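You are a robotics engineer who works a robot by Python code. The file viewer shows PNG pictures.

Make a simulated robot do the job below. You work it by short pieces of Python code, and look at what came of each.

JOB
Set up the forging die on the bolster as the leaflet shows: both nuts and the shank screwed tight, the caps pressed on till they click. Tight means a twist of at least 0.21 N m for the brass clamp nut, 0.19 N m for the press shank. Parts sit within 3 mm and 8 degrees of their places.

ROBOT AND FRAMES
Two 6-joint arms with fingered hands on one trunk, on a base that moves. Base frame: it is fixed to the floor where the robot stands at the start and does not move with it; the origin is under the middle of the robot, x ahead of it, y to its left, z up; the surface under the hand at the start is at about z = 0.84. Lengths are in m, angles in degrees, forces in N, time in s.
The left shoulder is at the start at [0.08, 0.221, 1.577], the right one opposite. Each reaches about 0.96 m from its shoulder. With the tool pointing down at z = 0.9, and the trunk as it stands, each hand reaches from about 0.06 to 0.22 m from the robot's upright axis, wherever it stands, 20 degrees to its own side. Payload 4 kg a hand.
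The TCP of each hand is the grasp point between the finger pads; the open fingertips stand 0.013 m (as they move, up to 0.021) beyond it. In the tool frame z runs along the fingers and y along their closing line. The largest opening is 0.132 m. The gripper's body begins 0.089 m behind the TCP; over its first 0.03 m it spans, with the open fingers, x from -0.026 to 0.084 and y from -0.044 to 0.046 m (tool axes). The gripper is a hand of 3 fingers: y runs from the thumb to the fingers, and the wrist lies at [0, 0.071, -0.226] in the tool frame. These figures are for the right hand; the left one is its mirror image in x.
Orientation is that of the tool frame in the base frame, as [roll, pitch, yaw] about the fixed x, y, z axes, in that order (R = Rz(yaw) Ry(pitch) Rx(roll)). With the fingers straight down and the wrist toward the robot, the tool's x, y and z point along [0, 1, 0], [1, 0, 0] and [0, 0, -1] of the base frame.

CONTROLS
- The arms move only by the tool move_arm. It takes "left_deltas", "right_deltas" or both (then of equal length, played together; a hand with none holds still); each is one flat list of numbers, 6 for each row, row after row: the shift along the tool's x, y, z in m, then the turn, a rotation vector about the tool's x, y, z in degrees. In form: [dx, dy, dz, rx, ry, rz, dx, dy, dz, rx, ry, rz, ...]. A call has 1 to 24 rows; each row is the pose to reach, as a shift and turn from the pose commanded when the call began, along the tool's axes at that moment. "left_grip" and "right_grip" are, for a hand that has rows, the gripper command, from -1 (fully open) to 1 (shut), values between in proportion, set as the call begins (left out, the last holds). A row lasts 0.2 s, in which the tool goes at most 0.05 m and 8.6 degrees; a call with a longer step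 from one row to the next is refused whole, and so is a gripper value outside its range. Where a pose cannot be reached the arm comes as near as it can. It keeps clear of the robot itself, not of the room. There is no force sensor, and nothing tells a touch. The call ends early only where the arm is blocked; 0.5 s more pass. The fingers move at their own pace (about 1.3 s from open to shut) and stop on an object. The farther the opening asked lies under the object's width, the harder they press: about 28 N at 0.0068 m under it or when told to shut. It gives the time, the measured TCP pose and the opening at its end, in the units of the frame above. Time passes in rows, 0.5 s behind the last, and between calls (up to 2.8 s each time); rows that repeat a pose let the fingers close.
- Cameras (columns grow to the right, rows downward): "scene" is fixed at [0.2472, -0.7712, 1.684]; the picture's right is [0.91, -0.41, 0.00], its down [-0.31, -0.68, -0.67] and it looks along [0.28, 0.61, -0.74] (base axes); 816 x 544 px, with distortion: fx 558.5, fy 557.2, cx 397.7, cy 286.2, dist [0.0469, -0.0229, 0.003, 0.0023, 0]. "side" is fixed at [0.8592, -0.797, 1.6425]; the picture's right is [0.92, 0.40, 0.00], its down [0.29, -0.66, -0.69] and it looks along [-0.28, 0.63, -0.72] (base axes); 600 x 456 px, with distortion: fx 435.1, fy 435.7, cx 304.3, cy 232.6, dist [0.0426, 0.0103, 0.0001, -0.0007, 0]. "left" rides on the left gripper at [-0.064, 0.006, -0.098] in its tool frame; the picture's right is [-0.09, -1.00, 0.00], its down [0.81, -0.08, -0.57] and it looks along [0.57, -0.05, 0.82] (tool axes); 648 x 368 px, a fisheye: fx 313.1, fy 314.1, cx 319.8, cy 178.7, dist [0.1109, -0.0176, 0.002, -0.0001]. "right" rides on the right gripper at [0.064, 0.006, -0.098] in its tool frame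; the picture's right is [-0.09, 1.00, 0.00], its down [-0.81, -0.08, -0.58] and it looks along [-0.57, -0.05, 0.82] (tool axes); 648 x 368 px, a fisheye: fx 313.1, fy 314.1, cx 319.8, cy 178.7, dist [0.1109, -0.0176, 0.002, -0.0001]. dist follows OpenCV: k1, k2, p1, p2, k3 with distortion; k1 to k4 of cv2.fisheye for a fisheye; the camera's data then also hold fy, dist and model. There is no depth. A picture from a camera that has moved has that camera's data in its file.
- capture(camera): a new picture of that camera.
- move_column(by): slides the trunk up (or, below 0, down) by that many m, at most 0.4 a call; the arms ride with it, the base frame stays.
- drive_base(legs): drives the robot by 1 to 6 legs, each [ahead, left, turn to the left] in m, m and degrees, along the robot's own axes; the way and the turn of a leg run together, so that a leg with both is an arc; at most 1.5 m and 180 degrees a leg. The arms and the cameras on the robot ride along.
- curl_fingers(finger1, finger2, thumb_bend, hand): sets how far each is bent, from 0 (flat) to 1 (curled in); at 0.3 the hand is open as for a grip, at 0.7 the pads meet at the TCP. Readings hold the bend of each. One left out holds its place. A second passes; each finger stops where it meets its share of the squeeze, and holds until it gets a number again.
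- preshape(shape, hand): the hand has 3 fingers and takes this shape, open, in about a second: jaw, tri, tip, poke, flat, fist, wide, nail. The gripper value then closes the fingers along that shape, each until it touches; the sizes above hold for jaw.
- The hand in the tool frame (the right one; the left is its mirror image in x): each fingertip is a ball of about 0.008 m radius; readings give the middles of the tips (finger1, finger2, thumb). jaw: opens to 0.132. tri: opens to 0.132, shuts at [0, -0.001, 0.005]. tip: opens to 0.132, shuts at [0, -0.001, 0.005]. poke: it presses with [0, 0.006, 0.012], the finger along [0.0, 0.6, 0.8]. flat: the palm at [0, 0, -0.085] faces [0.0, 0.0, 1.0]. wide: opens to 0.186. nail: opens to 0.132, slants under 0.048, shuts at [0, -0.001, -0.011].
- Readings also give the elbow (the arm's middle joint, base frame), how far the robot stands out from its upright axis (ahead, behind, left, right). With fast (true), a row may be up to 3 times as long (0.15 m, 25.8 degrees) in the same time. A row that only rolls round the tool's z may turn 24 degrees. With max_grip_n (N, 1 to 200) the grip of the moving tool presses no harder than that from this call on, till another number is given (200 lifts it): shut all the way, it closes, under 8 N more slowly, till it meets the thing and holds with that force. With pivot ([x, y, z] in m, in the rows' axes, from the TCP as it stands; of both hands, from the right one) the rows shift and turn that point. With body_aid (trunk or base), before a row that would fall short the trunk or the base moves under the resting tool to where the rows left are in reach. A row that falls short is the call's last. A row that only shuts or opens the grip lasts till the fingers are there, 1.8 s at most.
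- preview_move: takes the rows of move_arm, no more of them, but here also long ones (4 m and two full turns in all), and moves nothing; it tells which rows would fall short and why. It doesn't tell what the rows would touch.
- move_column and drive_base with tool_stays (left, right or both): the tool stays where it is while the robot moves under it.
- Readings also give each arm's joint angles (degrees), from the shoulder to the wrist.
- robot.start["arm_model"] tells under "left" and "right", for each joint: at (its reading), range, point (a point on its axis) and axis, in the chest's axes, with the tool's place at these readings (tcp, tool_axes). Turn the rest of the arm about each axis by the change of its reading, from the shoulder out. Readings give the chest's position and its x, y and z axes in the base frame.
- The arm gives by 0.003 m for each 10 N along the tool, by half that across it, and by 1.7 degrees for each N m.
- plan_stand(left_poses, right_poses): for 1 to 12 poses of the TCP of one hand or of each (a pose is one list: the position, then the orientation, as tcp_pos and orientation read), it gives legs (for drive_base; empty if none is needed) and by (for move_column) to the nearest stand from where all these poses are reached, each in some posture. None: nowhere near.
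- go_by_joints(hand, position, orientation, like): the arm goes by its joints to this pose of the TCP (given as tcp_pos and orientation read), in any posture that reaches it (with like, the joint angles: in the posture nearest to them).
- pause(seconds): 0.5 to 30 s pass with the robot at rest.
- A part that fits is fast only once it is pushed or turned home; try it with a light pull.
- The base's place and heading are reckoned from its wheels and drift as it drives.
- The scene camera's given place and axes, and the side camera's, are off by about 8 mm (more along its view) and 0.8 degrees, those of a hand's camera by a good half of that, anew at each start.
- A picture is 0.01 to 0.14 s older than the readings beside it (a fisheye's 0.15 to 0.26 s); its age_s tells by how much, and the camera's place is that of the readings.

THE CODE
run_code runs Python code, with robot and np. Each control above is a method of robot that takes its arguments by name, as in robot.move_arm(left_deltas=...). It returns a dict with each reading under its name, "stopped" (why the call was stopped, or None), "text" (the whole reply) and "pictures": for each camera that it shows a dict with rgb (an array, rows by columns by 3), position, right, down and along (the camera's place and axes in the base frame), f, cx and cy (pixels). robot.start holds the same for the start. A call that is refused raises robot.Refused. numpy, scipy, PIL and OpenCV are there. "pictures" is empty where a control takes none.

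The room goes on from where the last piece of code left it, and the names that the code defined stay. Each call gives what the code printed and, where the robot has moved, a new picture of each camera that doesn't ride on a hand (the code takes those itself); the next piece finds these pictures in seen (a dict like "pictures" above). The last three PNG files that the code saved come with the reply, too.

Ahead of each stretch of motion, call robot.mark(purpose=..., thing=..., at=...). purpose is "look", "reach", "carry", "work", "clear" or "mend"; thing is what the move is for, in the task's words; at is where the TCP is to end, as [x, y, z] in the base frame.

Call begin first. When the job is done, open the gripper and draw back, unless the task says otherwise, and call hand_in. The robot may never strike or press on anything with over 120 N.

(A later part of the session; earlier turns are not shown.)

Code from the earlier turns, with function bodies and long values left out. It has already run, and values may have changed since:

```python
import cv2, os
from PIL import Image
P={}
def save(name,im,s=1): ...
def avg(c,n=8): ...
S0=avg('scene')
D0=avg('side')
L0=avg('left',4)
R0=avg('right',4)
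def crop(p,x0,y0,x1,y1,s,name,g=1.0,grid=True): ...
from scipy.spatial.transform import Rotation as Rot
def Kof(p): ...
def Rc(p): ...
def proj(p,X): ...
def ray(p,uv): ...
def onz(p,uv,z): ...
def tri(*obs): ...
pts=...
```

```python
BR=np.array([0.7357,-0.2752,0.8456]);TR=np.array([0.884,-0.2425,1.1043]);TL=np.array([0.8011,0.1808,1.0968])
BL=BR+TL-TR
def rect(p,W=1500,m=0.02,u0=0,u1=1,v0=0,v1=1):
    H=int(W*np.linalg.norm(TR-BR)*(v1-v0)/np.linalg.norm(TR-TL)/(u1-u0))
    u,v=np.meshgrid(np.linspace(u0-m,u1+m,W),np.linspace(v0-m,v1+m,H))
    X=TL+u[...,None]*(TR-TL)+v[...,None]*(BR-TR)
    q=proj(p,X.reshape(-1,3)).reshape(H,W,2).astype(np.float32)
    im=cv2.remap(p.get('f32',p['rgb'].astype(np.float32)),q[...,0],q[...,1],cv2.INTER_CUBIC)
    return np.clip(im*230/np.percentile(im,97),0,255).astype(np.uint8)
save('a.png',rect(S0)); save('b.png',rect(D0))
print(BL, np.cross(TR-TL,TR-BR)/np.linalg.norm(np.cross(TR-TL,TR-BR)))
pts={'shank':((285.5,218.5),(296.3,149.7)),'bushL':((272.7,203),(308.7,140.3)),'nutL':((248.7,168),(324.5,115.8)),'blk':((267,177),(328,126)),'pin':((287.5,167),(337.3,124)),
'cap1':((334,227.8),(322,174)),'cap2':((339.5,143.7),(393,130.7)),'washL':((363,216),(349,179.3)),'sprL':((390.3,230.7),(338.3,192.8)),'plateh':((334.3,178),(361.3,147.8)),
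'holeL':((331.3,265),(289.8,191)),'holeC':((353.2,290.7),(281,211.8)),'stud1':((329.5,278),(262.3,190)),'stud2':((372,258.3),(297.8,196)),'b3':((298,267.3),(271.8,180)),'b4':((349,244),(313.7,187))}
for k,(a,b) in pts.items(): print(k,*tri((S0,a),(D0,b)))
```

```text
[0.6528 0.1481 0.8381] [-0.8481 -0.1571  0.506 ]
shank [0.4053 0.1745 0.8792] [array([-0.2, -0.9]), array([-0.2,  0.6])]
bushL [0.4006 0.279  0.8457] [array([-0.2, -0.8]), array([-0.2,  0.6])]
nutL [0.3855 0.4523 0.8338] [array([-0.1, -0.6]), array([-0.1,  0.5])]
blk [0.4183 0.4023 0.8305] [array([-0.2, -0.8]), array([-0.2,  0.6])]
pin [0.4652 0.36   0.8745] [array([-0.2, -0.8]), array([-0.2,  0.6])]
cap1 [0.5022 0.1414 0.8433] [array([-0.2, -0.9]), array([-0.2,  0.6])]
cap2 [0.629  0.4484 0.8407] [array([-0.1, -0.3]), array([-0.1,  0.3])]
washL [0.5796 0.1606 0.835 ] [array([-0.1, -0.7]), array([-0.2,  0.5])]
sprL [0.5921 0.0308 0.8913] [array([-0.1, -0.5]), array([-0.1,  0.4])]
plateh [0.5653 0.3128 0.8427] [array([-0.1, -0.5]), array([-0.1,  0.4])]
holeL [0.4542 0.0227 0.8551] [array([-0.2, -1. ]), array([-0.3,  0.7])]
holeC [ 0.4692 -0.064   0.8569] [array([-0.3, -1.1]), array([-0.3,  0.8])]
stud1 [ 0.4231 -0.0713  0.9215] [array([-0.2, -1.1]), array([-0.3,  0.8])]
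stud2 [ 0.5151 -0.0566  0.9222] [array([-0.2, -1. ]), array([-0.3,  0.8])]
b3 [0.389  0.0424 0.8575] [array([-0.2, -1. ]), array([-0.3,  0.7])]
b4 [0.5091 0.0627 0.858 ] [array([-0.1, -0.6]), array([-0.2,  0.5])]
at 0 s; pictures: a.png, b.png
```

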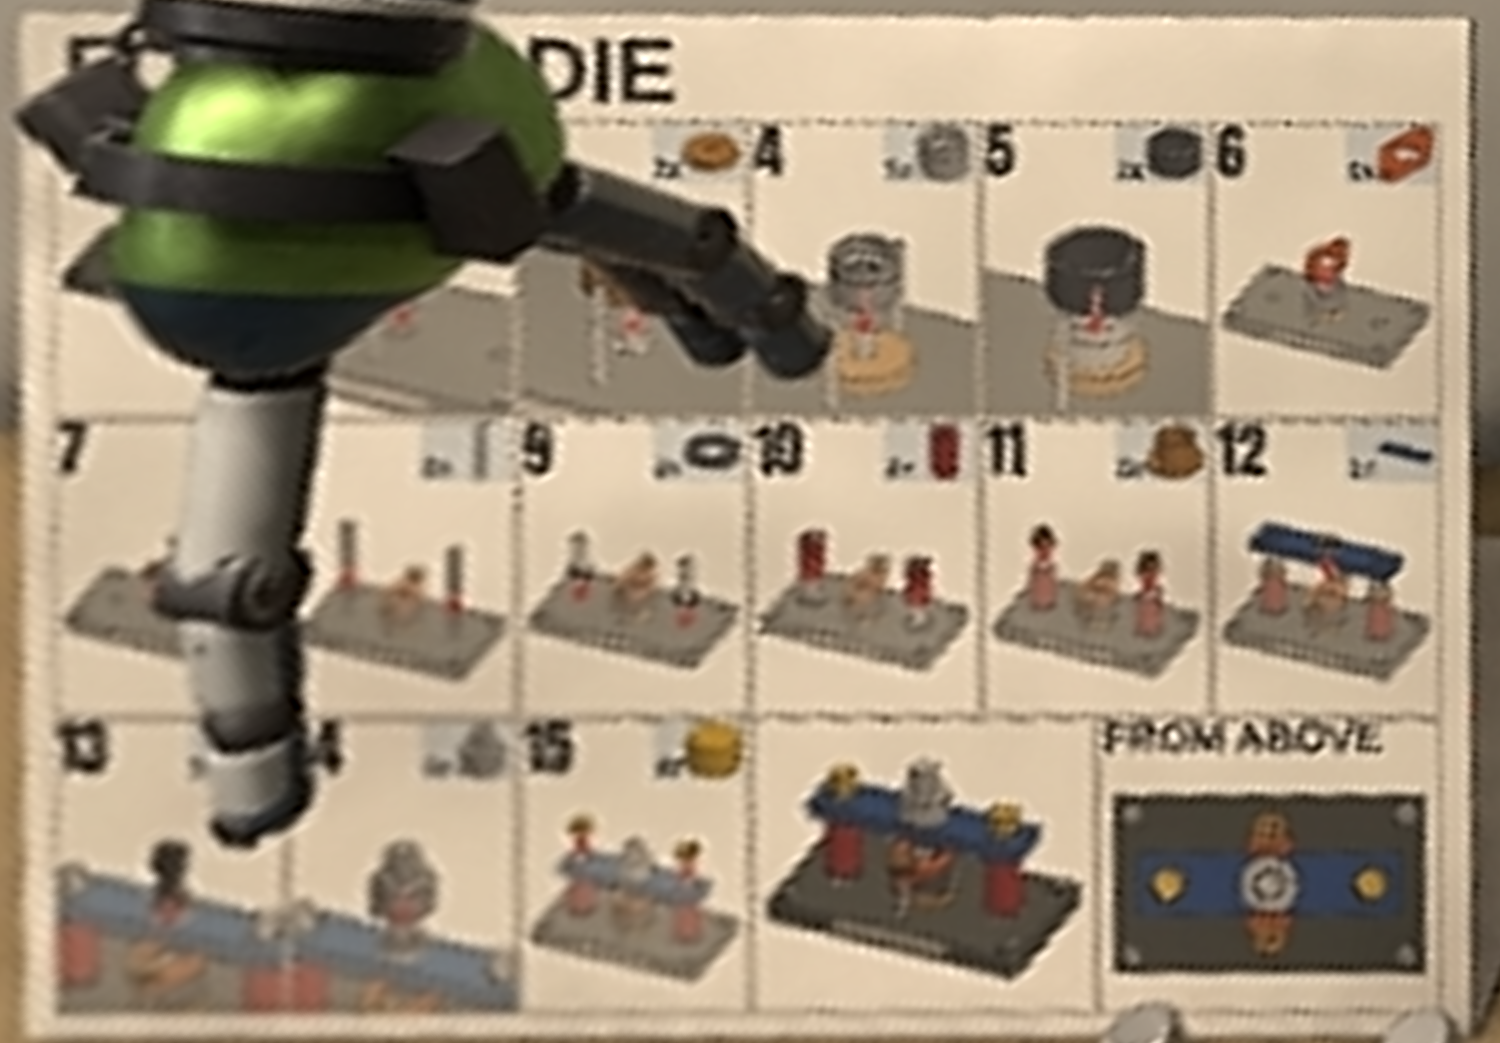

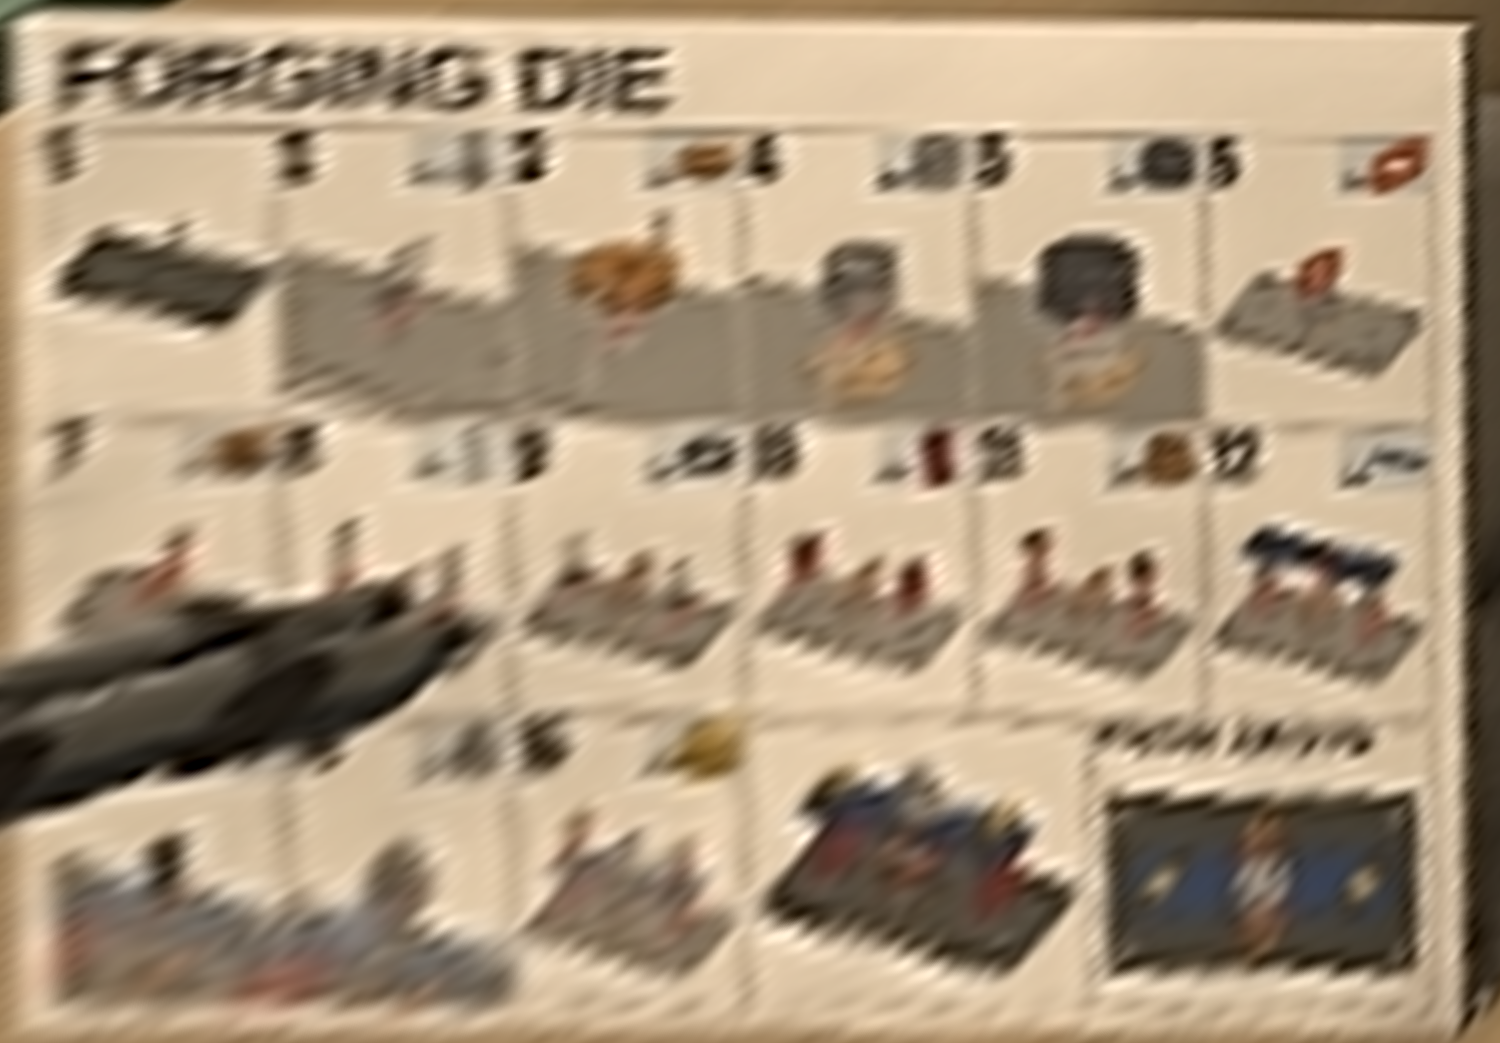

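```python
AM=robot.start['arm_model']
def rotm(ax,a):
    ax=np.array(ax,float); n=np.linalg.norm(ax)
    if n<1e-6: return np.eye(3)
    ax=ax/n; K=np.array([[0,-ax[2],ax[1]],[ax[2],0,-ax[0]],[-ax[1],ax[0],0]])
    return np.eye(3)+np.sin(a)*K+(1-np.cos(a))*K@K
def ortho(M):
    u,s,vt=np.linalg.svd(M); return u@vt
JI=[0,1,3,4,5,6]
def fk(h,q,full=False):
    m=AM[h]; R=np.eye(3); t=np.zeros(3); pts=[];axs=[]
    for i in range(7):
        p=np.array(m['point'][i]); pts.append(R@p+t); axs.append(R@np.array(m['axis'][i]))
        Ri=rotm(m['axis'][i],np.radians(q[i]-m['at'][i]))
        t=t+R@(p-Ri@p); R=R@Ri
    T=R@np.array(m['tcp'])+t; RR=R@ortho(np.array(m['tool_axes']).T)
    return (T,RR,np.array(pts),np.array(axs)) if full else (T,RR)
def ik(h,pos,Rt,q0,chest,CR=np.eye(3),it=60,lim=True):
    pc=CR.T@(np.array(pos)-chest); Rt=CR.T@Rt
    q=np.array(q0,float); rg=np.array(AM[h]['range'])
    for k in range(it):
        T,R,pts,axs=fk(h,q,True)
        e=np.r_[pc-T,0.3*Rot.from_matrix(Rt@R.T).as_rotvec()]
        if np.linalg.norm(e)<1e-5: break
        J=np.array([np.r_[np.cross(axs[i],T-pts[i]),0.3*axs[i]] for i in JI]).T
        dq=np.linalg.solve(J.T@J+1e-4*np.eye(6),J.T@e); dq=np.degrees(dq); dq*=min(1,20/np.abs(dq).max())
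        q[JI]+=dq
        if lim: q=np.clip(q,rg[:,0],rg[:,1])
    return q,np.linalg.norm(e)
def Rdown(psi):  # psi: heading of the tool's y axis (thumb->fingers) in base frame
    a=np.radians(psi); y=np.array([np.cos(a),np.sin(a),0]); z=np.array([0,0,-1.]); return np.array([np.cross(y,z),y,z]).T
def Rof(o): return Rot.from_euler('xyz',o,degrees=True).as_matrix()
st=robot.start
ch=np.array(st['chest position']); CR=ortho(np.array(st['chest axes']).T)
for h in ['left','right']:
    T,R=fk(h,st[h+'_joint angles']); print(ch+CR@T, st[h+'_tcp_pos'])
def yawmap(h,pos,cz,cxy=(0.006,0)):
    s='';c=np.array([*cxy,cz])
    for psi in range(-180,180,15):
        ok='.'
        for q0 in ([0,30,0,70,0,-80,0],[0,30,0,70,40,-70,90],[0,30,0,70,-40,-70,-90],[0,30,0,70,0,-30,160],[0,30,0,70,0,-30,-160]):
            q,e=ik(h,pos,Rdown(psi),q0,c,it=40)
            if e<1e-3: ok='+' if q[6]>0 else '-'; break
        s+=ok
    return s
print('psi -180..165 step 15')
for cz in [1.5,1.4,1.3,1.2]:
    print(cz)
    for h,n,p in [('right','bol',(0.469,-0.064,0.87)),('right','bolhi',(0.469,-0.064,1.05)),('right','disk',(0.889,-0.387,0.85)),('right','bush',(0.754,-0.361,0.85)),('right','ring',(0.54,-0.53,0.85)),('left','bol',(0.469,-0.064,0.87)),('left','bolhi',(0.469,-0.064,1.05)),('left','or',(0.76,0.35,0.85)),('left','nut',(0.385,0.45,0.85))]:
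        print('  ',h[0],n.ljust(6),yawmap(h,p,cz))
for uv in [(177,175),(428,543),(300,362),(770,412),(380,108)]: print(onz(S0,uv,0.835))
print(onz(S0,(398.5,149),0.83))
```

```text
[0.7246 0.2203 1.0864] [0.7294, 0.2207, 1.082]
[ 0.6693 -0.1136  1.0824] [0.6742, -0.1131, 1.0789]
psi -180..165 step 15
1.5
   r bol    --++++++++.......-------
   r bolhi  -.++++++............----
   r disk   ........................
   r bush   ........................
   r ring   ++++++.........-------.+
   l bol    --------....++++++++++--
   l bolhi  ----............++++++.-
   l or     ........................
   l nut    +++---------......++++++
1.4
   r bol    --+++++++..........-----
   r bolhi  -..+++................--
   r disk   ........................
   r bush   +++.................---.
   r ring   +++++++......---------.+
   l bol    -----..........+++++++.-
   l bolhi  ---..............++++..-
   l or     +.--..................++
   l nut    +++-------..........++++
1.3
   r bol    -..++++..............---
   r bolhi  ........................
   r disk   ........................
   r bush   +++++.............-----.
   r ring   +++++...........------.+
   l bol    ----............++++++.-
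   l bolhi  ....................+..-
   l or     +.-----.............++++
   l nut    ++.-----..............++
1.2
   r bol    -..+++................--
   r bolhi  ........................
   r disk   ........................
   r bush   +++++++..........------.
   r ring   ++++.............-----.+
   l bol    --................+++..-
   l bolhi  ........................
   l or     +.------..........++++++
   l nut    ++..---................+
[0.2162 0.4915 0.835 ]
[ 0.397  -0.5442  0.835 ]
[ 0.3234 -0.1703  0.835 ]
[ 1.0124 -0.587   0.835 ]
[0.7992 0.5752 0.835 ]
[0.7669 0.375  0.83  ]
at 0 s; pictures: none, as the robot has not moved
```

```python
def yawrange(h,pos,cz,base=(0,0,0),marg=2):
    CRb=Rot.from_euler('z',base[2],degrees=True).as_matrix(); c=np.array([base[0],base[1],cz])+CRb@[0.003,0,0]
    out=[]
    rg=np.array(AM[h]['range'])
    for sg in (1,-1):
        ok=[];q=None
        for a in range(200,-30,-5):
            psi=-sg*a
            for q0 in ([q] if q is not None else [])+[[0,30,0,70,sg*30,-70,sg*120]]:
                qq,e=ik(h,pos,Rdown(psi),q0,c,CRb,it=25)
                good=e<1e-3 and qq[6]*sg>-20 and np.all((qq[JI]>rg[JI,0]+marg)&(qq[JI]<rg[JI,1]-marg))
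                if good: break
            if good: ok.append(psi); q=qq
        out.append((min(ok),max(ok)) if ok else None)
    return out
import time;t=time.time()
for base in [(0,0,0),(0.06,0,0),(0.1,0,0),(0.06,-0.03,10)]:
  for cz in [1.58,1.48,1.38,1.25]:
    print(base,cz)
    for h,n,p in [('right','bol',(0.469,-0.064,0.87)),('right','bolhi',(0.469,-0.064,1.0)),('right','disk',(0.889,-0.387,0.85)),('right','bush',(0.754,-0.361,0.85)),('left','bol',(0.469,-0.064,0.87)),('left','bolhi',(0.469,-0.064,1.0)),('left','or',(0.767,0.375,0.85))]:
        print('  ',h[0],n,yawrange(h,p,cz,base),end=';')
    print()
print(time.time()-t)
print(robot.plan_stand(right_poses=[[0.889,-0.387,0.85,180,0,0],[0.469,-0.064,0.87,180,0,10]]))
```

```text
(0, 0, 0) 1.58
   r bol [(-150, 25), (0, 195)];   r bolhi [(-150, -50), (95, 190)];   r disk [None, None];   r bush [None, None];   l bol [(15, 25), (150, 200)];   l bolhi [None, (155, 200)];   l or [None, None];
(0, 0, 0) 1.48
   r bol [(-150, -45), (90, 195)];   r bolhi [(-145, -75), (115, 190)];   r disk [None, None];   r bush [None, None];   l bol [(20, 25), (155, 200)];   l bolhi [None, (155, 200)];   l or [None, None];
(0, 0, 0) 1.38
   r bol [(-145, -65), (110, 190)];   r bolhi [(-145, -95), (140, 190)];   r disk [None, None];   r bush [(-185, -140), (115, 160)];   l bol [None, (155, 200)];   l bolhi [None, (160, 200)];   l or [(-200, -175), (200, 200)];
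(0, 0, 0) 1.25
   r bol [(-145, -95), (140, 190)];   r bolhi [None, None];   r disk [None, None];   r bush [(-180, -100), (75, 155)];   l bol [None, (160, 200)];   l bolhi [None, (165, 165)];   l or [(-200, -180), None];
(0.06, 0, 0) 1.58
   r bol [(-145, 0), (50, 200)];   r bolhi [(-145, -55), (105, 195)];   r disk [None, None];   r bush [None, None];   l bol [(-50, 25), (-25, 200)];   l bolhi [None, (150, 200)];   l or [None, None];
(0.06, 0, 0) 1.48
   r bol [(-145, -45), (95, 195)];   r bolhi [(-145, -75), (125, 195)];   r disk [None, None];   r bush [(-185, -140), (110, 160)];   l bol [(25, 25), (150, 200)];   l bolhi [None, (150, 200)];   l or [(-200, -175), (200, 200)];
(0.06, 0, 0) 1.38
   r bol [(-145, -65), (120, 195)];   r bolhi [(-140, -95), (150, 190)];   r disk [None, None];   r bush [(-185, -90), (65, 155)];   l bol [None, (150, 200)];   l bolhi [None, (155, 200)];   l or [(-200, -175), None];
(0.06, 0, 0) 1.25
   r bol [(-140, -95), (150, 190)];   r bolhi [None, None];   r disk [(-185, -185), (160, 160)];   r bush [(-180, -90), (65, 155)];   l bol [None, (155, 200)];   l bolhi [None, None];   l or [(-200, -180), None];
(0.1, 0, 0) 1.58
   r bol [(-145, -5), (60, 200)];   r bolhi [(-140, -50), (110, 200)];   r disk [None, None];   r bush [None, None];   l bol [(-50, 25), (-25, 200)];   l bolhi [None, (145, 200)];   l or [None, None];
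(0.1, 0, 0) 1.48
   r bol [(-145, -45), (100, 200)];   r bolhi [(-140, -70), (130, 195)];   r disk [None, None];   r bush [(-185, -105), (80, 160)];   l bol [(25, 25), (145, 200)];   l bolhi [None, (145, 200)];   l or [(-200, -175), None];
(0.1, 0, 0) 1.38
   r bol [(-140, -65), (125, 200)];   r bolhi [(-140, -95), (155, 195)];   r disk [None, None];   r bush [(-185, -50), (20, 155)];   l bol [None, (145, 200)];   l bolhi [None, (150, 195)];   l or [(-200, -175), None];
(0.1, 0, 0) 1.25
   r bol [(-140, -95), (155, 195)];   r bolhi [None, None];   r disk [(-185, -135), (105, 155)];   r bush [(-180, -100), (75, 155)];   l bol [None, (150, 195)];   l bolhi [None, None];   l or [(-200, -180), None];
(0.06, -0.03, 10) 1.58
   r bol [(-140, 0), (60, 200)];   r bolhi [(-140, -50), (110, 200)];   r disk [None, None];   r bush [None, None];   l bol [(-40, 25), (-25, 200)];   l bolhi [None, (155, 200)];   l or [None, None];
(0.06, -0.03, 10) 1.48
   r bol [(-140, -40), (100, 200)];   r bolhi [(-140, -70), (130, 200)];   r disk [None, None];   r bush [(-185, -105), (80, 160)];   l bol [(25, 25), (155, 200)];   l bolhi [None, (155, 200)];   l or [None, None];
(0.06, -0.03, 10) 1.38
   r bol [(-140, -65), (125, 200)];   r bolhi [(-135, -95), (155, 195)];   r disk [None, None];   r bush [(-180, -45), (20, 155)];   l bol [None, (155, 200)];   l bolhi [None, (160, 200)];   l or [(-200, -175), None];
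(0.06, -0.03, 10) 1.25
   r bol [(-135, -95), (155, 195)];   r bolhi [None, None];   r disk [(-180, -130), (110, 155)];   r bush [(-180, -100), (75, 155)];   l bol [None, (160, 200)];   l bolhi [None, None];   l or [(-200, -175), None];
97.73302888870239
{'stopped': None, 'text': 'legs: [[0.3, -0.075, 0.0], [0.0, 0.0, 15.0]]\nby: -0.2', 'legs': [[0.3, -0.075, 0.0], [0.0, 0.0, 15.0]], 'by': -0.2, 'pictures': {}}
at 0 s; pictures: scene, side
```

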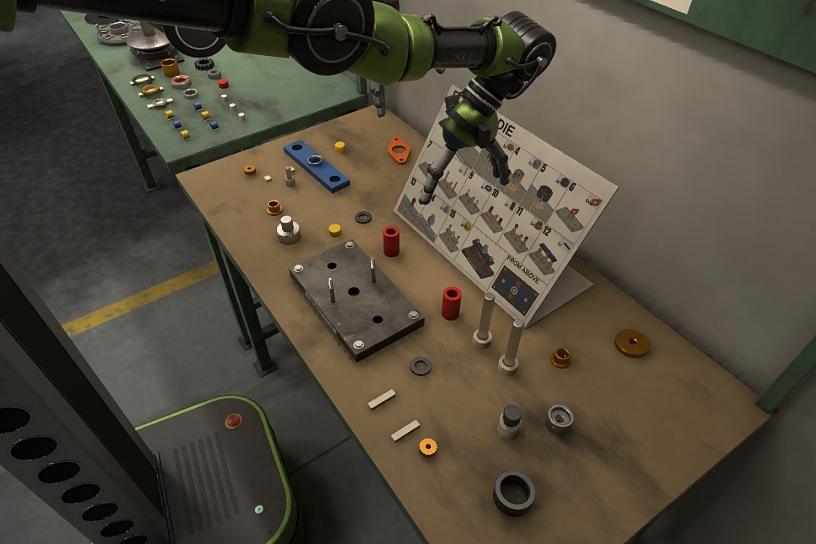

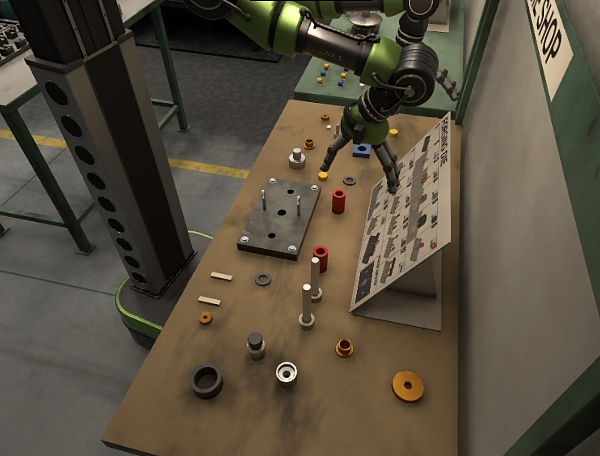

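```python
KM={}
for h in ['left','right']:
    T,R,pts,axs=fk(h,[0]*7,True)
    print(h,T,'\n',R,'\n',pts,'\n',axs)
    W=pts[5].copy(); 
    KM[h]=dict(S=pts[1].copy(),E=pts[3].copy(),W=W,R0=R,w=R.T@(W-T),axs=axs)
    print(KM[h]['w'])
crop(S0,100,150,420,544,3,'a.png',.5)
```

```text
left [ 0.1684  0.2206 -0.9343] 
 [[ 0.0001  0.7634  0.6459]
 [ 1.     -0.0003  0.0001]
 [ 0.0003  0.6459 -0.7634]] 
 [[ 0.0734  0.2203  0.1041]
 [ 0.0738  0.2203  0.0005]
 [ 0.0742  0.2204 -0.112 ]
 [ 0.1133  0.2204 -0.3743]
 [ 0.0757  0.2205 -0.4839]
 [ 0.0766  0.2205 -0.7164]
 [ 0.0769  0.2205 -0.7864]] 
 [[-0.0039 -0.0003  1.    ]
 [ 0.     -1.     -0.0003]
 [ 0.      0.      0.    ]
 [-0.     -1.     -0.0003]
 [-0.004  -0.0003  1.    ]
 [-0.0001 -1.     -0.0003]
 [-0.004  -0.0003  1.    ]]
[-0.      0.0707 -0.2255]
right [ 0.1683 -0.221  -0.9344] 
 [[-0.0002  0.7635  0.6458]
 [ 1.     -0.0001  0.0003]
 [ 0.0003  0.6458 -0.7635]] 
 [[ 0.0734 -0.2214  0.104 ]
 [ 0.0738 -0.2213  0.0004]
 [ 0.0742 -0.2213 -0.1121]
 [ 0.1132 -0.2212 -0.3744]
 [ 0.0757 -0.2212 -0.484 ]
 [ 0.0766 -0.2211 -0.7166]
 [ 0.0769 -0.2211 -0.7866]] 
 [[ 0.0039  0.0003 -1.    ]
 [ 0.0001 -1.     -0.0003]
 [ 0.      0.      0.    ]
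 [ 0.0001 -1.     -0.0003]
 [ 0.004   0.0003 -1.    ]
 [ 0.0001 -1.     -0.0003]
 [ 0.004   0.0003 -1.    ]]
[ 0.      0.0707 -0.2256]
at 0 s; pictures: a.png
```

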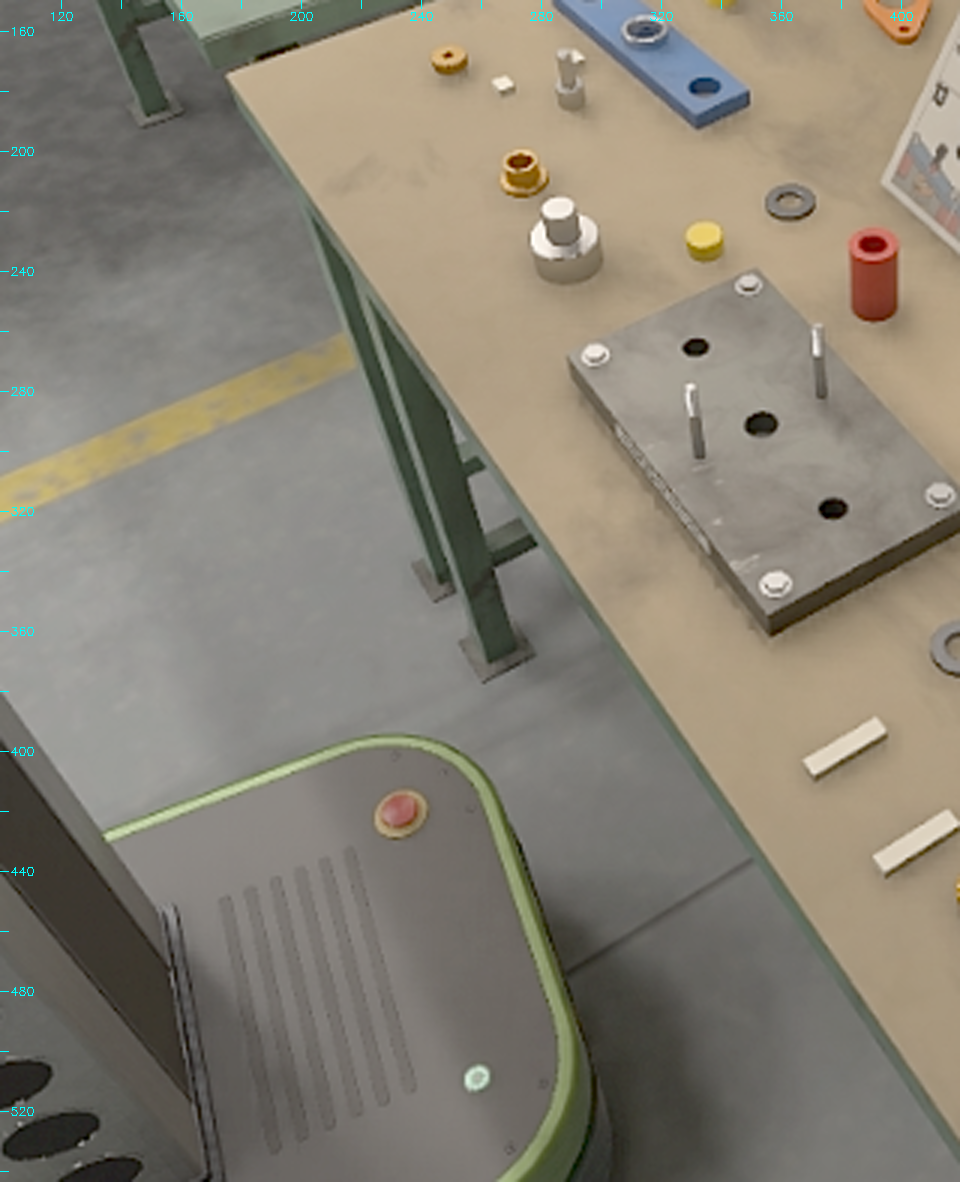

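```python
def Rz(a): a=np.radians(a); return np.array([[np.cos(a),-np.sin(a),0],[np.sin(a),np.cos(a),0],[0,0,1]])
def Ry(a): a=np.radians(a); return np.array([[np.cos(a),0,np.sin(a)],[0,1,0],[-np.sin(a),0,np.cos(a)]])
def Rx(a): a=np.radians(a); return np.array([[1,0,0],[0,np.cos(a),-np.sin(a)],[0,np.sin(a),np.cos(a)]])
TL_=Ry(np.degrees(0.0039))
for h in KM:
    k=KM[h]; k['S2']=TL_@k['S']; u=TL_@(k['E']-k['S']); f=TL_@(k['W']-k['E'])
    k['L1']=np.hypot(u[0],u[2]);k['L2']=np.hypot(f[0],f[2]);k['a1']=np.degrees(np.arctan2(u[0],-u[2]));k['a2']=np.degrees(np.arctan2(f[0],-f[2])); k['R02']=TL_@k['R0']
RG=np.array(AM['left']['range'])
def aik(h,pos,R,chest,head=0):
    k=KM[h]; sg=1 if h=='left' else -1
    B=Rz(head); p=B.T@(np.array(pos)-chest); R=B.T@R
    W=p+R@k['w']-k['S2']; az=np.degrees(np.arctan2(W[1],W[0])); r=np.hypot(W[0],W[1]); d=np.hypot(r,W[2])
    c=(d*d-k['L1']**2-k['L2']**2)/(2*k['L1']*k['L2'])
    if abs(c)>1: return None
    e=np.arccos(c); th=np.degrees(np.arctan2(r,-W[2])-np.arctan2(k['L2']*np.sin(e),k['L1']+k['L2']*np.cos(e)))
    q2=th-k['a1']; q4=np.degrees(e)+k['a1']-k['a2']
    M=(Rz(az)@Ry(-(q2+q4))).T@R@k['R02'].T   # = Rz(a)Ry(b)Rz(c), b=-q6>0
    b=np.degrees(np.arccos(np.clip(M[2,2],-1,1))); a=np.degrees(np.arctan2(M[1,2],M[0,2])); cc=np.degrees(np.arctan2(M[2,1],-M[2,0]))
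    return np.array([sg*az,q2,0,q4,sg*a,-b,sg*cc])
def margin(q):
    if q is None: return -99
    return min((q[JI]-RG[JI,0]).min(),(RG[JI,1]-q[JI]).min())
for h in KM: print(aik(h,st[h+'_tcp_pos'],Rof(st[h+'_orientation']),ch),st[h+'_joint angles'])
def yr(h,pos,cz,base=(0,0,0),marg=2):
    c=np.array([base[0]+0.006,base[1],cz]); out=[];cur=None;ps=None
    for psi in range(0,365,5):
        q=aik(h,pos,Rdown(psi),c,base[2]); ok=margin(q)>marg
        if ok and cur is not None and abs(q[6]-ps)<90: cur[1]=psi
        elif ok: cur=[psi,psi]; out.append(cur)
        else: cur=None
        if ok: ps=q[6]
    return ' '.join('%d-%d'%tuple(o) for o in out)
items=[('right','bol',(0.469,-0.064,0.87)),('right','bolhi',(0.469,-0.064,1.0)),('right','disk',(0.889,-0.387,0.85)),('right','bush',(0.754,-0.361,0.85)),('right','die',(0.673,-0.463,0.86)),('left','bol',(0.469,-0.064,0.87)),('left','bolhi',(0.469,-0.064,1.0)),('left','or',(0.767,0.375,0.85)),('left','cap2',(0.629,0.448,0.85))]
for base in [(0,0,0),(0.1,0,0),(0.15,0,0),(0.12,0,9),(0.16,0,9)]:
  for cz in [1.58,1.5,1.42,1.34]:
    print(base,cz,' | '.join(h[0]+' '+n+' '+yr(h,p,cz,base) for h,n,p in items))
```

```text
[   0.0462   37.7808    0.       60.1368    0.0065 -109.3305   -0.0364] [0.0, 36.6, 0.0, 62.9, 0.0, -110.6, 0.0]
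None [-9.3, 60.9, 0.0, 15.0, 6.5, -115.3, 9.9]
(0, 0, 0) 1.58 r bol 0-195 210-360 | r bolhi 95-190 210-310 | r disk  | r bush  | r die  | l bol 10-135 150-275 | l bolhi 30-135 155-255 | l or  | l cap2 
(0, 0, 0) 1.5 r bol 80-195 210-320 | r bolhi 115-190 215-290 | r disk  | r bush  | r die 120-150 165-195 | l bol 10-135 155-280 | l bolhi 50-135 155-240 | l or  | l cap2 130-195 210-275
(0, 0, 0) 1.42 r bol 105-190 210-300 | r bolhi 130-190 215-275 | r disk  | r bush 135-160 175-205 | r die 75-150 165-240 | l bol 40-135 155-250 | l bolhi 65-130 155-220 | l or  | l cap2 85-195 210-320
(0, 0, 0) 1.34 r bol 120-190 215-285 | r bolhi 150-185 220-250 | r disk  | r bush 100-160 180-240 | r die 45-145 170-270 | l bol 55-130 155-230 | l bolhi 85-130 160-205 | l or 135-185 200-250 | l cap2 90-190 215-315
(0.1, 0, 0) 1.58 r bol 65-200 215-355 | r bolhi 110-200 220-310 | r disk  | r bush  | r die 90-145 160-220 | l bol 0-130 145-360 | l bolhi 30-125 145-240 | l or  | l cap2 115-200 215-300
(0.1, 0, 0) 1.5 r bol 95-200 215-320 | r bolhi 125-200 220-290 | r disk  | r bush 90-160 175-245 | r die 35-145 165-275 | l bol 15-125 145-255 | l bolhi 50-125 145-225 | l or 130-185 205-260 | l cap2 0-200 215-360
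(0.1, 0, 0) 1.42 r bol 115-200 220-300 | r bolhi 145-195 220-275 | r disk  | r bush 45-155 175-290 | r die 30-145 165-280 | l bol 40-125 145-235 | l bolhi 65-120 150-205 | l or 90-185 205-300 | l cap2 90-195 215-320
(0.1, 0, 0) 1.34 r bol 130-195 220-285 | r bolhi 170-180 235-245 | r disk 135-160 175-200 | r bush 55-155 175-280 | r die 55-140 165-255 | l bol 55-125 145-215 | l bolhi 85-120 150-185 | l or 70-185 205-320 | l cap2 110-195 220-300
(0.15, 0, 0) 1.58 r bol 70-205 220-355 | r bolhi 115-205 220-310 | r disk  | r bush 105-160 170-225 | r die 50-145 160-250 | l bol 0-120 140-285 335-360 | l bolhi 30-120 140-230 | l or 150-190 205-240 | l cap2 75-200 215-345
(0.15, 0, 0) 1.5 r bol 100-205 220-325 | r bolhi 130-205 225-295 | r disk  | r bush 45-155 175-285 | r die 0-140 160-360 | l bol 15-120 140-245 | l bolhi 45-120 140-215 | l or 90-190 205-300 | l cap2 70-200 220-350
(0.15, 0, 0) 1.42 r bol 120-205 225-305 | r bolhi 150-200 225-275 | r disk 120-155 175-210 | r bush 40-155 175-290 | r die 40-140 160-265 | l bol 35-120 140-225 | l bolhi 60-115 145-200 | l or 50-185 205-340 | l cap2 100-200 220-315
(0.15, 0, 0) 1.34 r bol 140-205 225-290 | r bolhi  | r disk 90-155 175-245 | r bush 65-155 175-265 | r die 60-140 165-245 | l bol 50-120 140-210 | l bolhi 85-115 145-175 | l or 90-185 205-300 | l cap2 120-200 220-300
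(0.12, 0, 9) 1.58 r bol 70-205 220-350 | r bolhi 115-205 220-310 | r disk  | r bush 105-155 170-225 | r die 55-140 155-245 | l bol 0-130 145-360 | l bolhi 30-125 145-240 | l or  | l cap2 120-200 210-290
(0.12, 0, 9) 1.5 r bol 100-205 220-320 | r bolhi 130-200 220-295 | r disk  | r bush 45-155 170-280 | r die 0-140 160-360 | l bol 15-125 145-255 | l bolhi 45-125 145-225 | l or 140-185 200-245 | l cap2 0-10 40-195 215-360
(0.12, 0, 9) 1.42 r bol 120-200 220-305 | r bolhi 150-180 240-275 | r disk 120-155 175-210 | r bush 35-155 175-290 | r die 35-140 160-260 | l bol 35-125 145-235 | l bolhi 65-125 150-210 | l or 100-185 205-290 | l cap2 90-195 215-320
(0.12, 0, 9) 1.34 r bol 135-200 220-285 | r bolhi  | r disk 85-155 175-240 | r bush 65-150 175-265 | r die 55-140 160-245 | l bol 55-125 150-220 | l bolhi 85-120 150-185 | l or 65-185 205-325 | l cap2 110-195 215-300
(0.16, 0, 9) 1.58 r bol 75-210 225-355 | r bolhi 120-210 225-315 | r disk  | r bush 70-155 170-255 | r die 15-140 155-275 | l bol 0-125 140-360 | l bolhi 30-120 140-235 | l or 180-190 200-210 | l cap2 90-200 215-325
(0.16, 0, 9) 1.5 r bol 105-210 225-325 | r bolhi 135-205 225-295 | r disk 135-155 170-195 | r bush 0-155 170-360 | r die 10-140 155-285 | l bol 15-125 140-250 | l bolhi 45-120 145-220 | l or 110-185 205-280 | l cap2 55-200 215-355
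(0.16, 0, 9) 1.42 r bol 125-210 225-310 | r bolhi 155-155 280-280 | r disk 85-155 175-240 | r bush 45-150 170-275 | r die 40-135 160-255 | l bol 35-120 140-230 | l bolhi 60-120 145-200 | l or 60-185 205-325 | l cap2 95-195 215-315
(0.16, 0, 9) 1.34 r bol 140-205 225-290 | r bolhi  | r disk 55-155 175-275 | r bush 65-150 175-255 | r die 60-135 160-235 | l bol 50-120 145-215 | l bolhi 85-115 150-180 | l or 85-185 205-305 | l cap2 115-195 220-300
at 0 s; pictures: none, as the robot has not moved
```

```python
print(tri((S0,(157,451)),(D0,(156,297))))
print(tri((S0,(234,421)),(D0,(190,245))))
for z in (0.25,0.3,0.35): print(z,onz(S0,[(157,451),(172,543),(234,421),(292,500)],z),onz(D0,[(156,297),(196,256),(128,288)],z))
im=D0['rgb'].copy()
for x in (0.0,0.05,0.1):
  for y in (-0.1,0.1):
    q=proj(D0,[[x,y,z] for z in np.linspace(0.3,1.3,11)])
    for a in q: cv2.circle(im,(int(a[0]),int(a[1])),1,(255,int(x*2500),0) if y<0 else (0,int(x*2500),255),-1)
save('a.png',(255*(im[:380,:320]/255)**.6).astype(np.uint8),3)
items+= [('left','shank',(0.405,0.174,0.86)),('left','shankhi',(0.405,0.174,1.05)),('left','ej',(0.465,0.36,0.87)),('left','ejhi',(0.465,0.36,0.98)),('right','nut',(0.459,-0.415,0.85)),('right','b95',(0.469,-0.064,0.95))]
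for base in [(0.15,0,0),(0.17,0,0),(0.19,0,0)]:
  for cz in [1.58,1.5,1.47,1.44]:
    print(base,cz,' | '.join(h[0]+' '+n+' '+yr(h,p,cz,base) for h,n,p in items))
```

```text
(array([ 0.0202, -0.1209,  0.4691]), [array([24.3, 37.2]), array([  4.5, -28.5])])
(array([ 0.1744, -0.1157,  0.6474]), [array([-0.4, -1.8]), array([-0.6,  1.1])])
0.25 [[-0.0629  0.1276  0.25  ]
 [-0.0635 -0.1304  0.25  ]
 [ 0.1462  0.1294  0.25  ]
 [ 0.23   -0.1525  0.25  ]] [[-0.0655 -0.1178  0.25  ]
 [-0.042   0.1201  0.25  ]
 [-0.1919 -0.1259  0.25  ]]
0.3 [[-0.0521  0.0963  0.3   ]
 [-0.0527 -0.1528  0.3   ]
 [ 0.1497  0.098   0.3   ]
 [ 0.2306 -0.174   0.3   ]] [[-0.0323 -0.1422  0.3   ]
 [-0.0097  0.0872  0.3   ]
 [-0.1542 -0.15    0.3   ]]
0.35 [[-0.0413  0.065   0.35  ]
 [-0.0418 -0.1751  0.35  ]
 [ 0.1532  0.0666  0.35  ]
 [ 0.2312 -0.1956  0.35  ]] [[ 0.0009 -0.1666  0.35  ]
 [ 0.0227  0.0543  0.35  ]
 [-0.1164 -0.1741  0.35  ]]
(0.15, 0, 0) 1.58 r bol 70-205 220-355 | r bolhi 115-205 220-310 | r disk  | r bush 105-160 170-225 | r die 50-145 160-250 | l bol 0-120 140-285 335-360 | l bolhi 30-120 140-230 | l or 150-190 205-240 | l cap2 75-200 215-345 | l shank 15-160 170-315 | l shankhi 80-160 175-250 | l ej 70-205 220-350 | l ejhi 110-200 220-315 | r nut 0-135 145-300 340-360 | r b95 100-205 220-325
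(0.15, 0, 0) 1.5 r bol 100-205 220-325 | r bolhi 130-205 225-295 | r disk  | r bush 45-155 175-285 | r die 0-140 160-360 | l bol 15-120 140-245 | l bolhi 45-120 140-215 | l or 90-190 205-300 | l cap2 70-200 220-350 | l shank 50-160 170-280 | l shankhi  | l ej 100-205 220-320 | l ejhi 125-200 220-295 | r nut 25-130 150-255 | r b95 120-205 225-305
(0.15, 0, 0) 1.47 r bol 110-205 220-315 | r bolhi 140-205 225-290 | r disk  | r bush 20-155 175-310 | r die 20-140 160-285 | l bol 25-120 140-235 | l bolhi 50-120 140-210 | l or 75-185 205-320 | l cap2 85-200 220-335 | l shank 60-160 170-270 | l shankhi  | l ej 110-200 220-315 | l ejhi 130-200 220-290 | r nut 30-130 150-250 | r b95 125-205 225-300
(0.15, 0, 0) 1.44 r bol 115-205 220-310 | r bolhi 145-200 225-280 | r disk 135-160 175-195 | r bush 20-155 175-310 | r die 35-140 160-270 | l bol 30-120 140-230 | l bolhi 55-120 140-205 | l or 45-185 205-345 | l cap2 95-200 220-325 | l shank 70-160 170-260 | l shankhi  | l ej 115-200 220-305 | l ejhi 140-200 220-285 | r nut 40-130 150-240 | r b95 135-205 225-295
(0.17, 0, 0) 1.58 r bol 75-210 225-355 | r bolhi 115-205 225-315 | r disk  | r bush 85-155 170-240 | r die 35-145 160-265 | l bol 0-120 135-280 335-360 | l bolhi 25-120 135-230 | l or 135-190 205-260 | l cap2 0-205 220-360 | l shank 10-160 170-320 | l shankhi 80-155 170-250 | l ej 70-205 220-355 | l ejhi 110-205 220-315 | r nut 0-130 145-295 340-360 | r b95 105-210 225-325
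(0.17, 0, 0) 1.5 r bol 105-210 225-325 | r bolhi 135-205 225-295 | r disk  | r bush 20-155 175-305 | r die 5-140 160-295 | l bol 15-120 135-240 | l bolhi 45-115 140-210 | l or 75-190 205-320 | l cap2 80-200 220-345 | l shank 50-155 170-275 | l shankhi  | l ej 105-205 220-325 | l ejhi 130-205 220-300 | r nut 20-130 145-255 | r b95 125-205 225-310
(0.17, 0, 0) 1.47 r bol 115-205 225-320 | r bolhi 140-205 225-290 | r disk 135-160 175-200 | r bush 0-155 175-360 | r die 25-140 160-275 | l bol 20-120 135-235 | l bolhi 50-115 140-205 | l or 45-185 205-345 | l cap2 90-200 220-330 | l shank 60-155 170-270 | l shankhi  | l ej 110-205 220-315 | l ejhi 135-205 225-290 | r nut 30-130 145-245 | r b95 130-205 225-300
(0.17, 0, 0) 1.44 r bol 120-205 225-310 | r bolhi 145-205 225-285 | r disk 115-155 175-220 | r bush 35-155 175-295 | r die 35-140 160-265 | l bol 30-120 135-225 | l bolhi 55-115 140-200 | l or 55-185 205-340 | l cap2 100-200 220-320 | l shank 65-155 170-260 | l shankhi  | l ej 115-205 220-310 | l ejhi 140-205 225-285 | r nut 35-130 145-240 | r b95 135-205 225-295
(0.19, 0, 0) 1.58 r bol 0-0 80-210 225-360 | r bolhi 120-210 225-315 | r disk  | r bush 70-155 170-255 | r die 15-140 155-285 | l bol 0-120 130-275 335-360 | l bolhi 25-115 135-225 | l or 120-190 205-275 | l cap2 0-205 220-360 | l shank 0-155 165-325 360-360 | l shankhi 75-155 165-245 | l ej 75-210 220-355 | l ejhi 115-210 225-320 | r nut 0-130 140-290 335-360 | r b95 110-210 225-330
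(0.19, 0, 0) 1.5 r bol 110-210 225-330 | r bolhi 135-210 230-300 | r disk 135-160 170-195 | r bush 0-155 175-360 | r die 15-140 160-285 | l bol 10-115 135-240 | l bolhi 40-115 135-210 | l or 50-190 205-345 | l cap2 85-205 220-340 | l shank 45-155 165-275 | l shankhi  | l ej 105-210 225-325 | l ejhi 130-205 225-300 | r nut 20-125 140-250 | r b95 125-210 225-310
(0.19, 0, 0) 1.47 r bol 115-210 225-320 | r bolhi 145-210 230-295 | r disk 110-155 175-220 | r bush 25-155 175-300 | r die 30-140 160-270 | l bol 20-115 135-230 | l bolhi 45-115 135-205 | l or 0-190 205-360 | l cap2 95-205 220-330 | l shank 55-155 165-265 | l shankhi  | l ej 115-210 225-320 | l ejhi 135-205 225-295 | r nut 25-125 140-240 | r b95 135-210 230-305
(0.19, 0, 0) 1.44 r bol 120-210 225-315 | r bolhi 150-185 250-285 | r disk 95-155 175-235 | r bush 40-155 175-285 | r die 35-140 160-260 | l bol 25-115 135-225 | l bolhi 55-115 135-195 | l or 70-190 205-325 | l cap2 105-205 220-320 | l shank 65-155 165-255 | l shankhi  | l ej 120-205 225-310 | l ejhi 145-205 225-290 | r nut 35-125 145-235 | r b95 140-210 230-295
at 0 s; pictures: a.png
```

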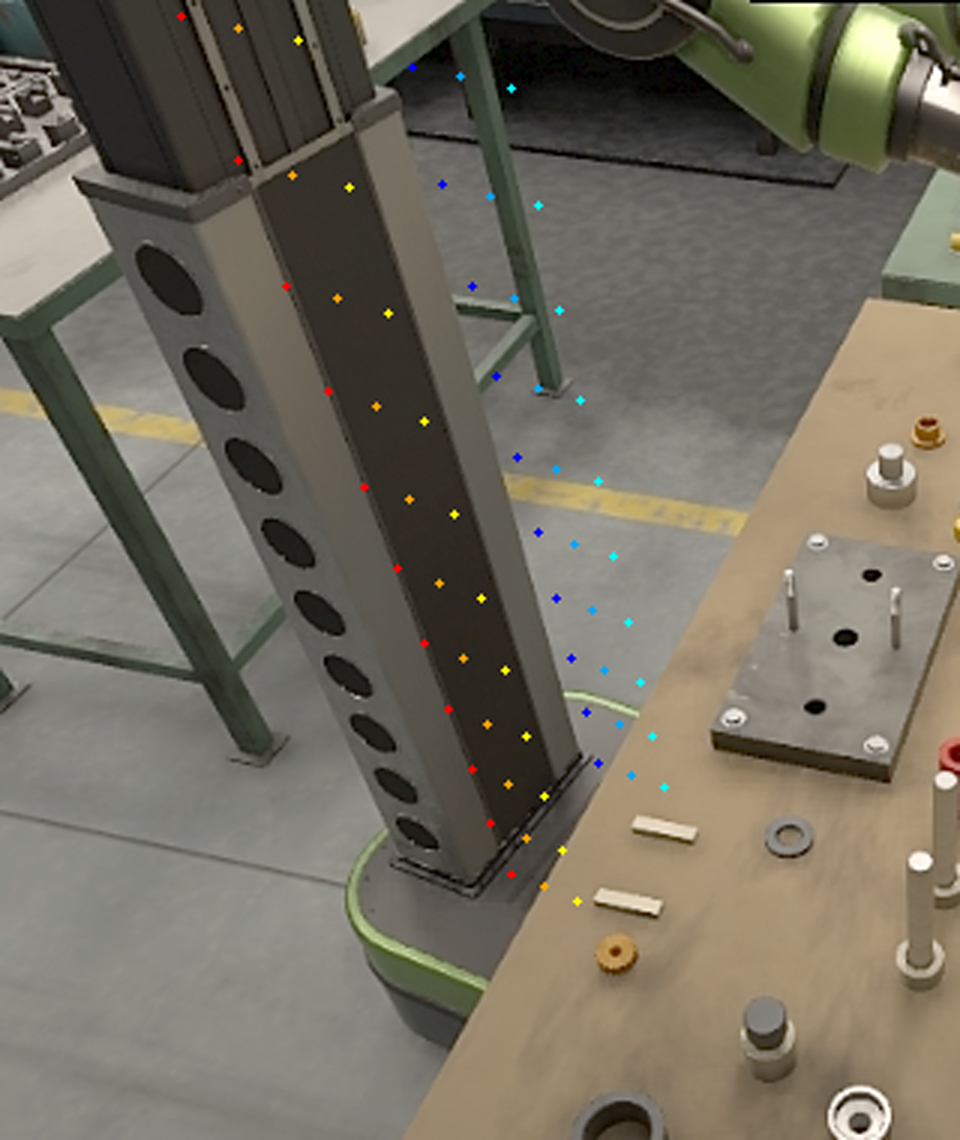

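```python
from scipy.spatial.transform import Slerp
from scipy.interpolate import CubicSpline, PchipInterpolator
ST=dict(robot.start); cur={}; VIEWS=[]
def meas(h): return np.array(ST[h+'_tcp_pos']),Rof(ST[h+'_orientation'])
def sync(*hs):
    for h in hs or ('left','right'): cur[h]=meas(h)
sync()
def psi_of(R): return np.degrees(np.arctan2(R[1,1],R[0,1]))%360
def show(h):
    p,R=meas(h); print(h,'tcp',p,'ori',ST[h+'_orientation'],'psi %.1f'%psi_of(R),'gap',ST[h+'_finger_gap'],'d_cmd',np.round((p-cur[h][0])*1000,1),'q',ST[h+'_joint angles'],'tips',ST[h+'_fingertips'],'bend',ST[h+'_bend'])
def chest(): return np.array(ST['chest position']),ST['robot x, y, heading'][2]
def deltas(h,poses):
    p0,R0=cur[h]; out=[]
    for p,R in poses: out+=list(R0.T@(p-p0))+list(Rot.from_matrix(R0.T@R).as_rotvec(degrees=True))
    return [float(x) for x in out]
def check(h,poses,verbose=True):
    c,hd=chest(); qs=[aik(h,p,R,c,hd) for p,R in poses]; m=[margin(q) for q in qs]
    pp=[cur[h]]+list(poses)
    ds=max(np.linalg.norm(a[0]-b[0]) for a,b in zip(pp,pp[1:])); dr=max(np.degrees(Rot.from_matrix(a[1].T@b[1]).magnitude()) for a,b in zip(pp,pp[1:]))
    jump=max([np.abs(a-b).max() for a,b in zip(qs,qs[1:]) if a is not None and b is not None]+[0])
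    if verbose: print(h,'rows',len(poses),'min margin %.1f at %d'%(min(m),np.argmin(m)),'step %.3f %.1f'%(ds,dr),'jump %.0f'%jump)
    return min(m),jump
def upd(r):
    for k,v in r.items():
        if k not in('pictures','text'): ST[k]=v
    if r.get('stopped'): print('STOPPED',r['stopped'])
    return r
LAST={}
def go(left=None,right=None,lg=None,rg=None,quiet=False,**kw):
    n=max(len(left or []),len(right or []))
    P_={h:(list(v)+[v[-1]]*(n-len(v))) for h,v in (('left',left),('right',right)) if v}
    for i in range(0,n,24):
        a=dict(kw)
        for h,v in P_.items(): a[h+'_deltas']=deltas(h,v[i:i+24])
        if i==0:
            if lg is not None: a['left_grip']=float(lg)
            if rg is not None: a['right_grip']=float(rg)
        r=upd(robot.move_arm(**a)); LAST['r']=r
        for h,v in P_.items(): cur[h]=v[i:i+24][-1]
        if r['stopped']: print(r['text']); break
    if not quiet:
        for h in P_: show(h)
    return r
def prev(left=None,right=None):
    a={}
    n=max(len(left or []),len(right or []))
    for h,v in (('left',left),('right',right)):
        if v: a[h+'_deltas']=deltas(h,(list(v)+[v[-1]]*(n-len(v)))[:24])
    print(robot.preview_move(**a)['text'])
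def G(gap): return 1-gap/0.066
def ease(n,a=0.25):
    t=np.linspace(0,1,1001); v=np.minimum(1,np.minimum(t,1-t)/a+0.25); s=np.cumsum(v); s=(s-s[0])/(s[-1]-s[0])
    return np.interp(np.arange(1,n+1)/n,t,s)
def resample(P_,R_,vs=0.045,vr=8.2,n=None,a=0.2):
    ds=np.linalg.norm(np.diff(P_,axis=0),axis=1); dr=np.degrees((R_[:-1].inv()*R_[1:]).magnitude())
    c=np.r_[0,np.cumsum(np.maximum(ds/vs,dr/vr)+1e-9)]
    m=n or max(1,int(np.ceil(c[-1])))
    while np.diff(np.r_[0,ease(m,a)]).max()*c[-1]>1.0: m+=1
    u=np.interp(ease(m,a)*c[-1],c,np.arange(len(c))); sl=Slerp(np.arange(len(c)),R_)
    return [(np.array([np.interp(x,np.arange(len(c)),P_[:,i]) for i in range(3)]),sl(min(x,len(c)-1)).as_matrix()) for x in u]
def jpath(h,pos,R,**kw):
    c,hd=chest(); q0=np.array(ST[h+'_joint angles']); q1=aik(h,pos,R,c,hd); print(h,q1)
    B=Rz(hd)@TL_; ts=np.linspace(0,1,60); F=[fk(h,q0+(q1-q0)*t) for t in ts]
    P_=np.array([c+B@f[0] for f in F]); R_=Rot.from_matrix([B@f[1] for f in F])
    e0=cur[h][0]-P_[0]; e1=np.array(pos)-P_[-1]; r0=(Rot.from_matrix(cur[h][1])*R_[0].inv()).as_rotvec(); r1=(Rot.from_matrix(R)*R_[-1].inv()).as_rotvec()
    P_=P_+np.outer(1-ts,e0)+np.outer(ts,e1); R_=Rot.from_rotvec(np.outer(1-ts,r0)+np.outer(ts,r1))*R_
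    return resample(P_,R_,**kw)
def path(h,wps,rad=0.03,**kw):
    # wps: (x,y,z,psi) with psi unwrapped; corners rounded
    p0,R0=cur[h]; ps0=psi_of(R0); ps0+=360*np.round((wps[0][3]-ps0)/360)
    W=np.array([[*p0,ps0]]+[list(w) for w in wps],float); sc=np.array([1,1,1,0.003]); pts=[W[0]]
    for i in range(1,len(W)):
        if i<len(W)-1:
            a,b=W[i-1]-W[i],W[i+1]-W[i]; la,lb=np.linalg.norm(a*sc)+1e-9,np.linalg.norm(b*sc)+1e-9
            A=W[i]+a*min(0.5,rad/la); B=W[i]+b*min(0.5,rad/lb)
            pts+=list(np.linspace(pts[-1],A,15)[1:]); pts+=[(1-t)**2*A+2*t*(1-t)*W[i]+t*t*B for t in np.linspace(0,1,10)[1:]]
        else: pts+=list(np.linspace(pts[-1],W[i],15)[1:])
    pts=np.array(pts); e=(Rot.from_matrix(R0)*Rot.from_matrix(Rdown(ps0)).inv()).as_rotvec()
    s=np.r_[0,np.cumsum(np.linalg.norm(np.diff(pts*sc,axis=0),axis=1))]; s=s/max(s[-1],1e-9)
    R_=Rot.from_rotvec(np.outer(1-s,e))*Rot.from_matrix([Rdown(a) for a in pts[:,3]])
    return resample(pts[:,:3],R_,**kw)
def snap(h,tag='',n=3):
    p=avg(h,n); p['tcp'],p['R']=meas(h); p['h']=h; p['tag']=tag; p['tips']=np.array(ST[h+'_fingertips']); p['id']=len(VIEWS); VIEWS.append(p); return p
for h,p in (('left',L0),('right',R0)):
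    p['tcp'],p['R']=meas(h); p['h']=h; p['tag']='start'; p['tips']=np.array(ST[h+'_fingertips']); p['id']=len(VIEWS); VIEWS.append(p)
    print(p['R'].T@(p['position']-p['tcp']),'\n',p['R'].T@Rc(p))
pl=jpath('left',[0.29,0.355,1.085],Rdown(150),a=0.1); pr=jpath('right',[0.60,-0.43,1.11],Rdown(212),a=0.1)
check('left',pl);check('right',pr)
print(np.array([p for p,R in pl])[::2]);print(np.array([p for p,R in pr])[::2])
prev(pl,pr)
```

```text
[-0.0632  0.0072 -0.099 ] 
 [[-0.0923  0.8141  0.5733]
 [-0.9957 -0.0754 -0.0532]
 [-0.0001 -0.5757  0.8176]]
[ 0.0651  0.0051 -0.0991] 
 [[-0.0908 -0.8155 -0.5715]
 [ 0.9959 -0.0755 -0.0506]
 [-0.0019 -0.5738  0.819 ]]
left [  49.382   -21.965     0.      134.3396   39.911  -100.2938  112.6562]
right [ 27.7321  24.3471   0.      86.1463  33.871  -88.145  125.7266]
left rows 20 min margin 5.7 at 0 step 0.032 8.1 jump 6
right rows 20 min margin -99.0 at 0 step 0.025 8.1 jump 9
[[0.7238 0.2354 1.0779]
 [0.6958 0.289  1.0639]
 [0.6566 0.3375 1.0522]
 [0.6088 0.3768 1.0433]
 [0.5549 0.4049 1.0376]
 [0.4978 0.4206 1.0355]
 [0.4406 0.4235 1.0378]
 [0.3862 0.414  1.0452]
 [0.3377 0.393  1.0588]
 [0.2986 0.3637 1.0787]]
[[ 0.6809 -0.1246  1.0766]
 [ 0.7011 -0.1699  1.0703]
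 [ 0.7122 -0.2173  1.0673]
 [ 0.7137 -0.2632  1.067 ]
 [ 0.7068 -0.3057  1.0687]
 [ 0.6929 -0.3432  1.072 ]
 [ 0.674  -0.3745  1.0768]
 [ 0.6518 -0.3991  1.0836]
 [ 0.6283 -0.4169  1.0932]
 [ 0.6057 -0.428   1.106 ]]
every row is in reach
left fingertips at the last pose, as now bent (base frame): [[0.23, 0.403, 1.081], [0.218, 0.382, 1.081], [0.353, 0.318, 1.082]]
right fingertips at the last pose, as now bent (base frame): [[0.539, -0.48, 1.107], [0.526, -0.46, 1.107], [0.659, -0.391, 1.108]]
at 0 s; pictures: scene, side
```

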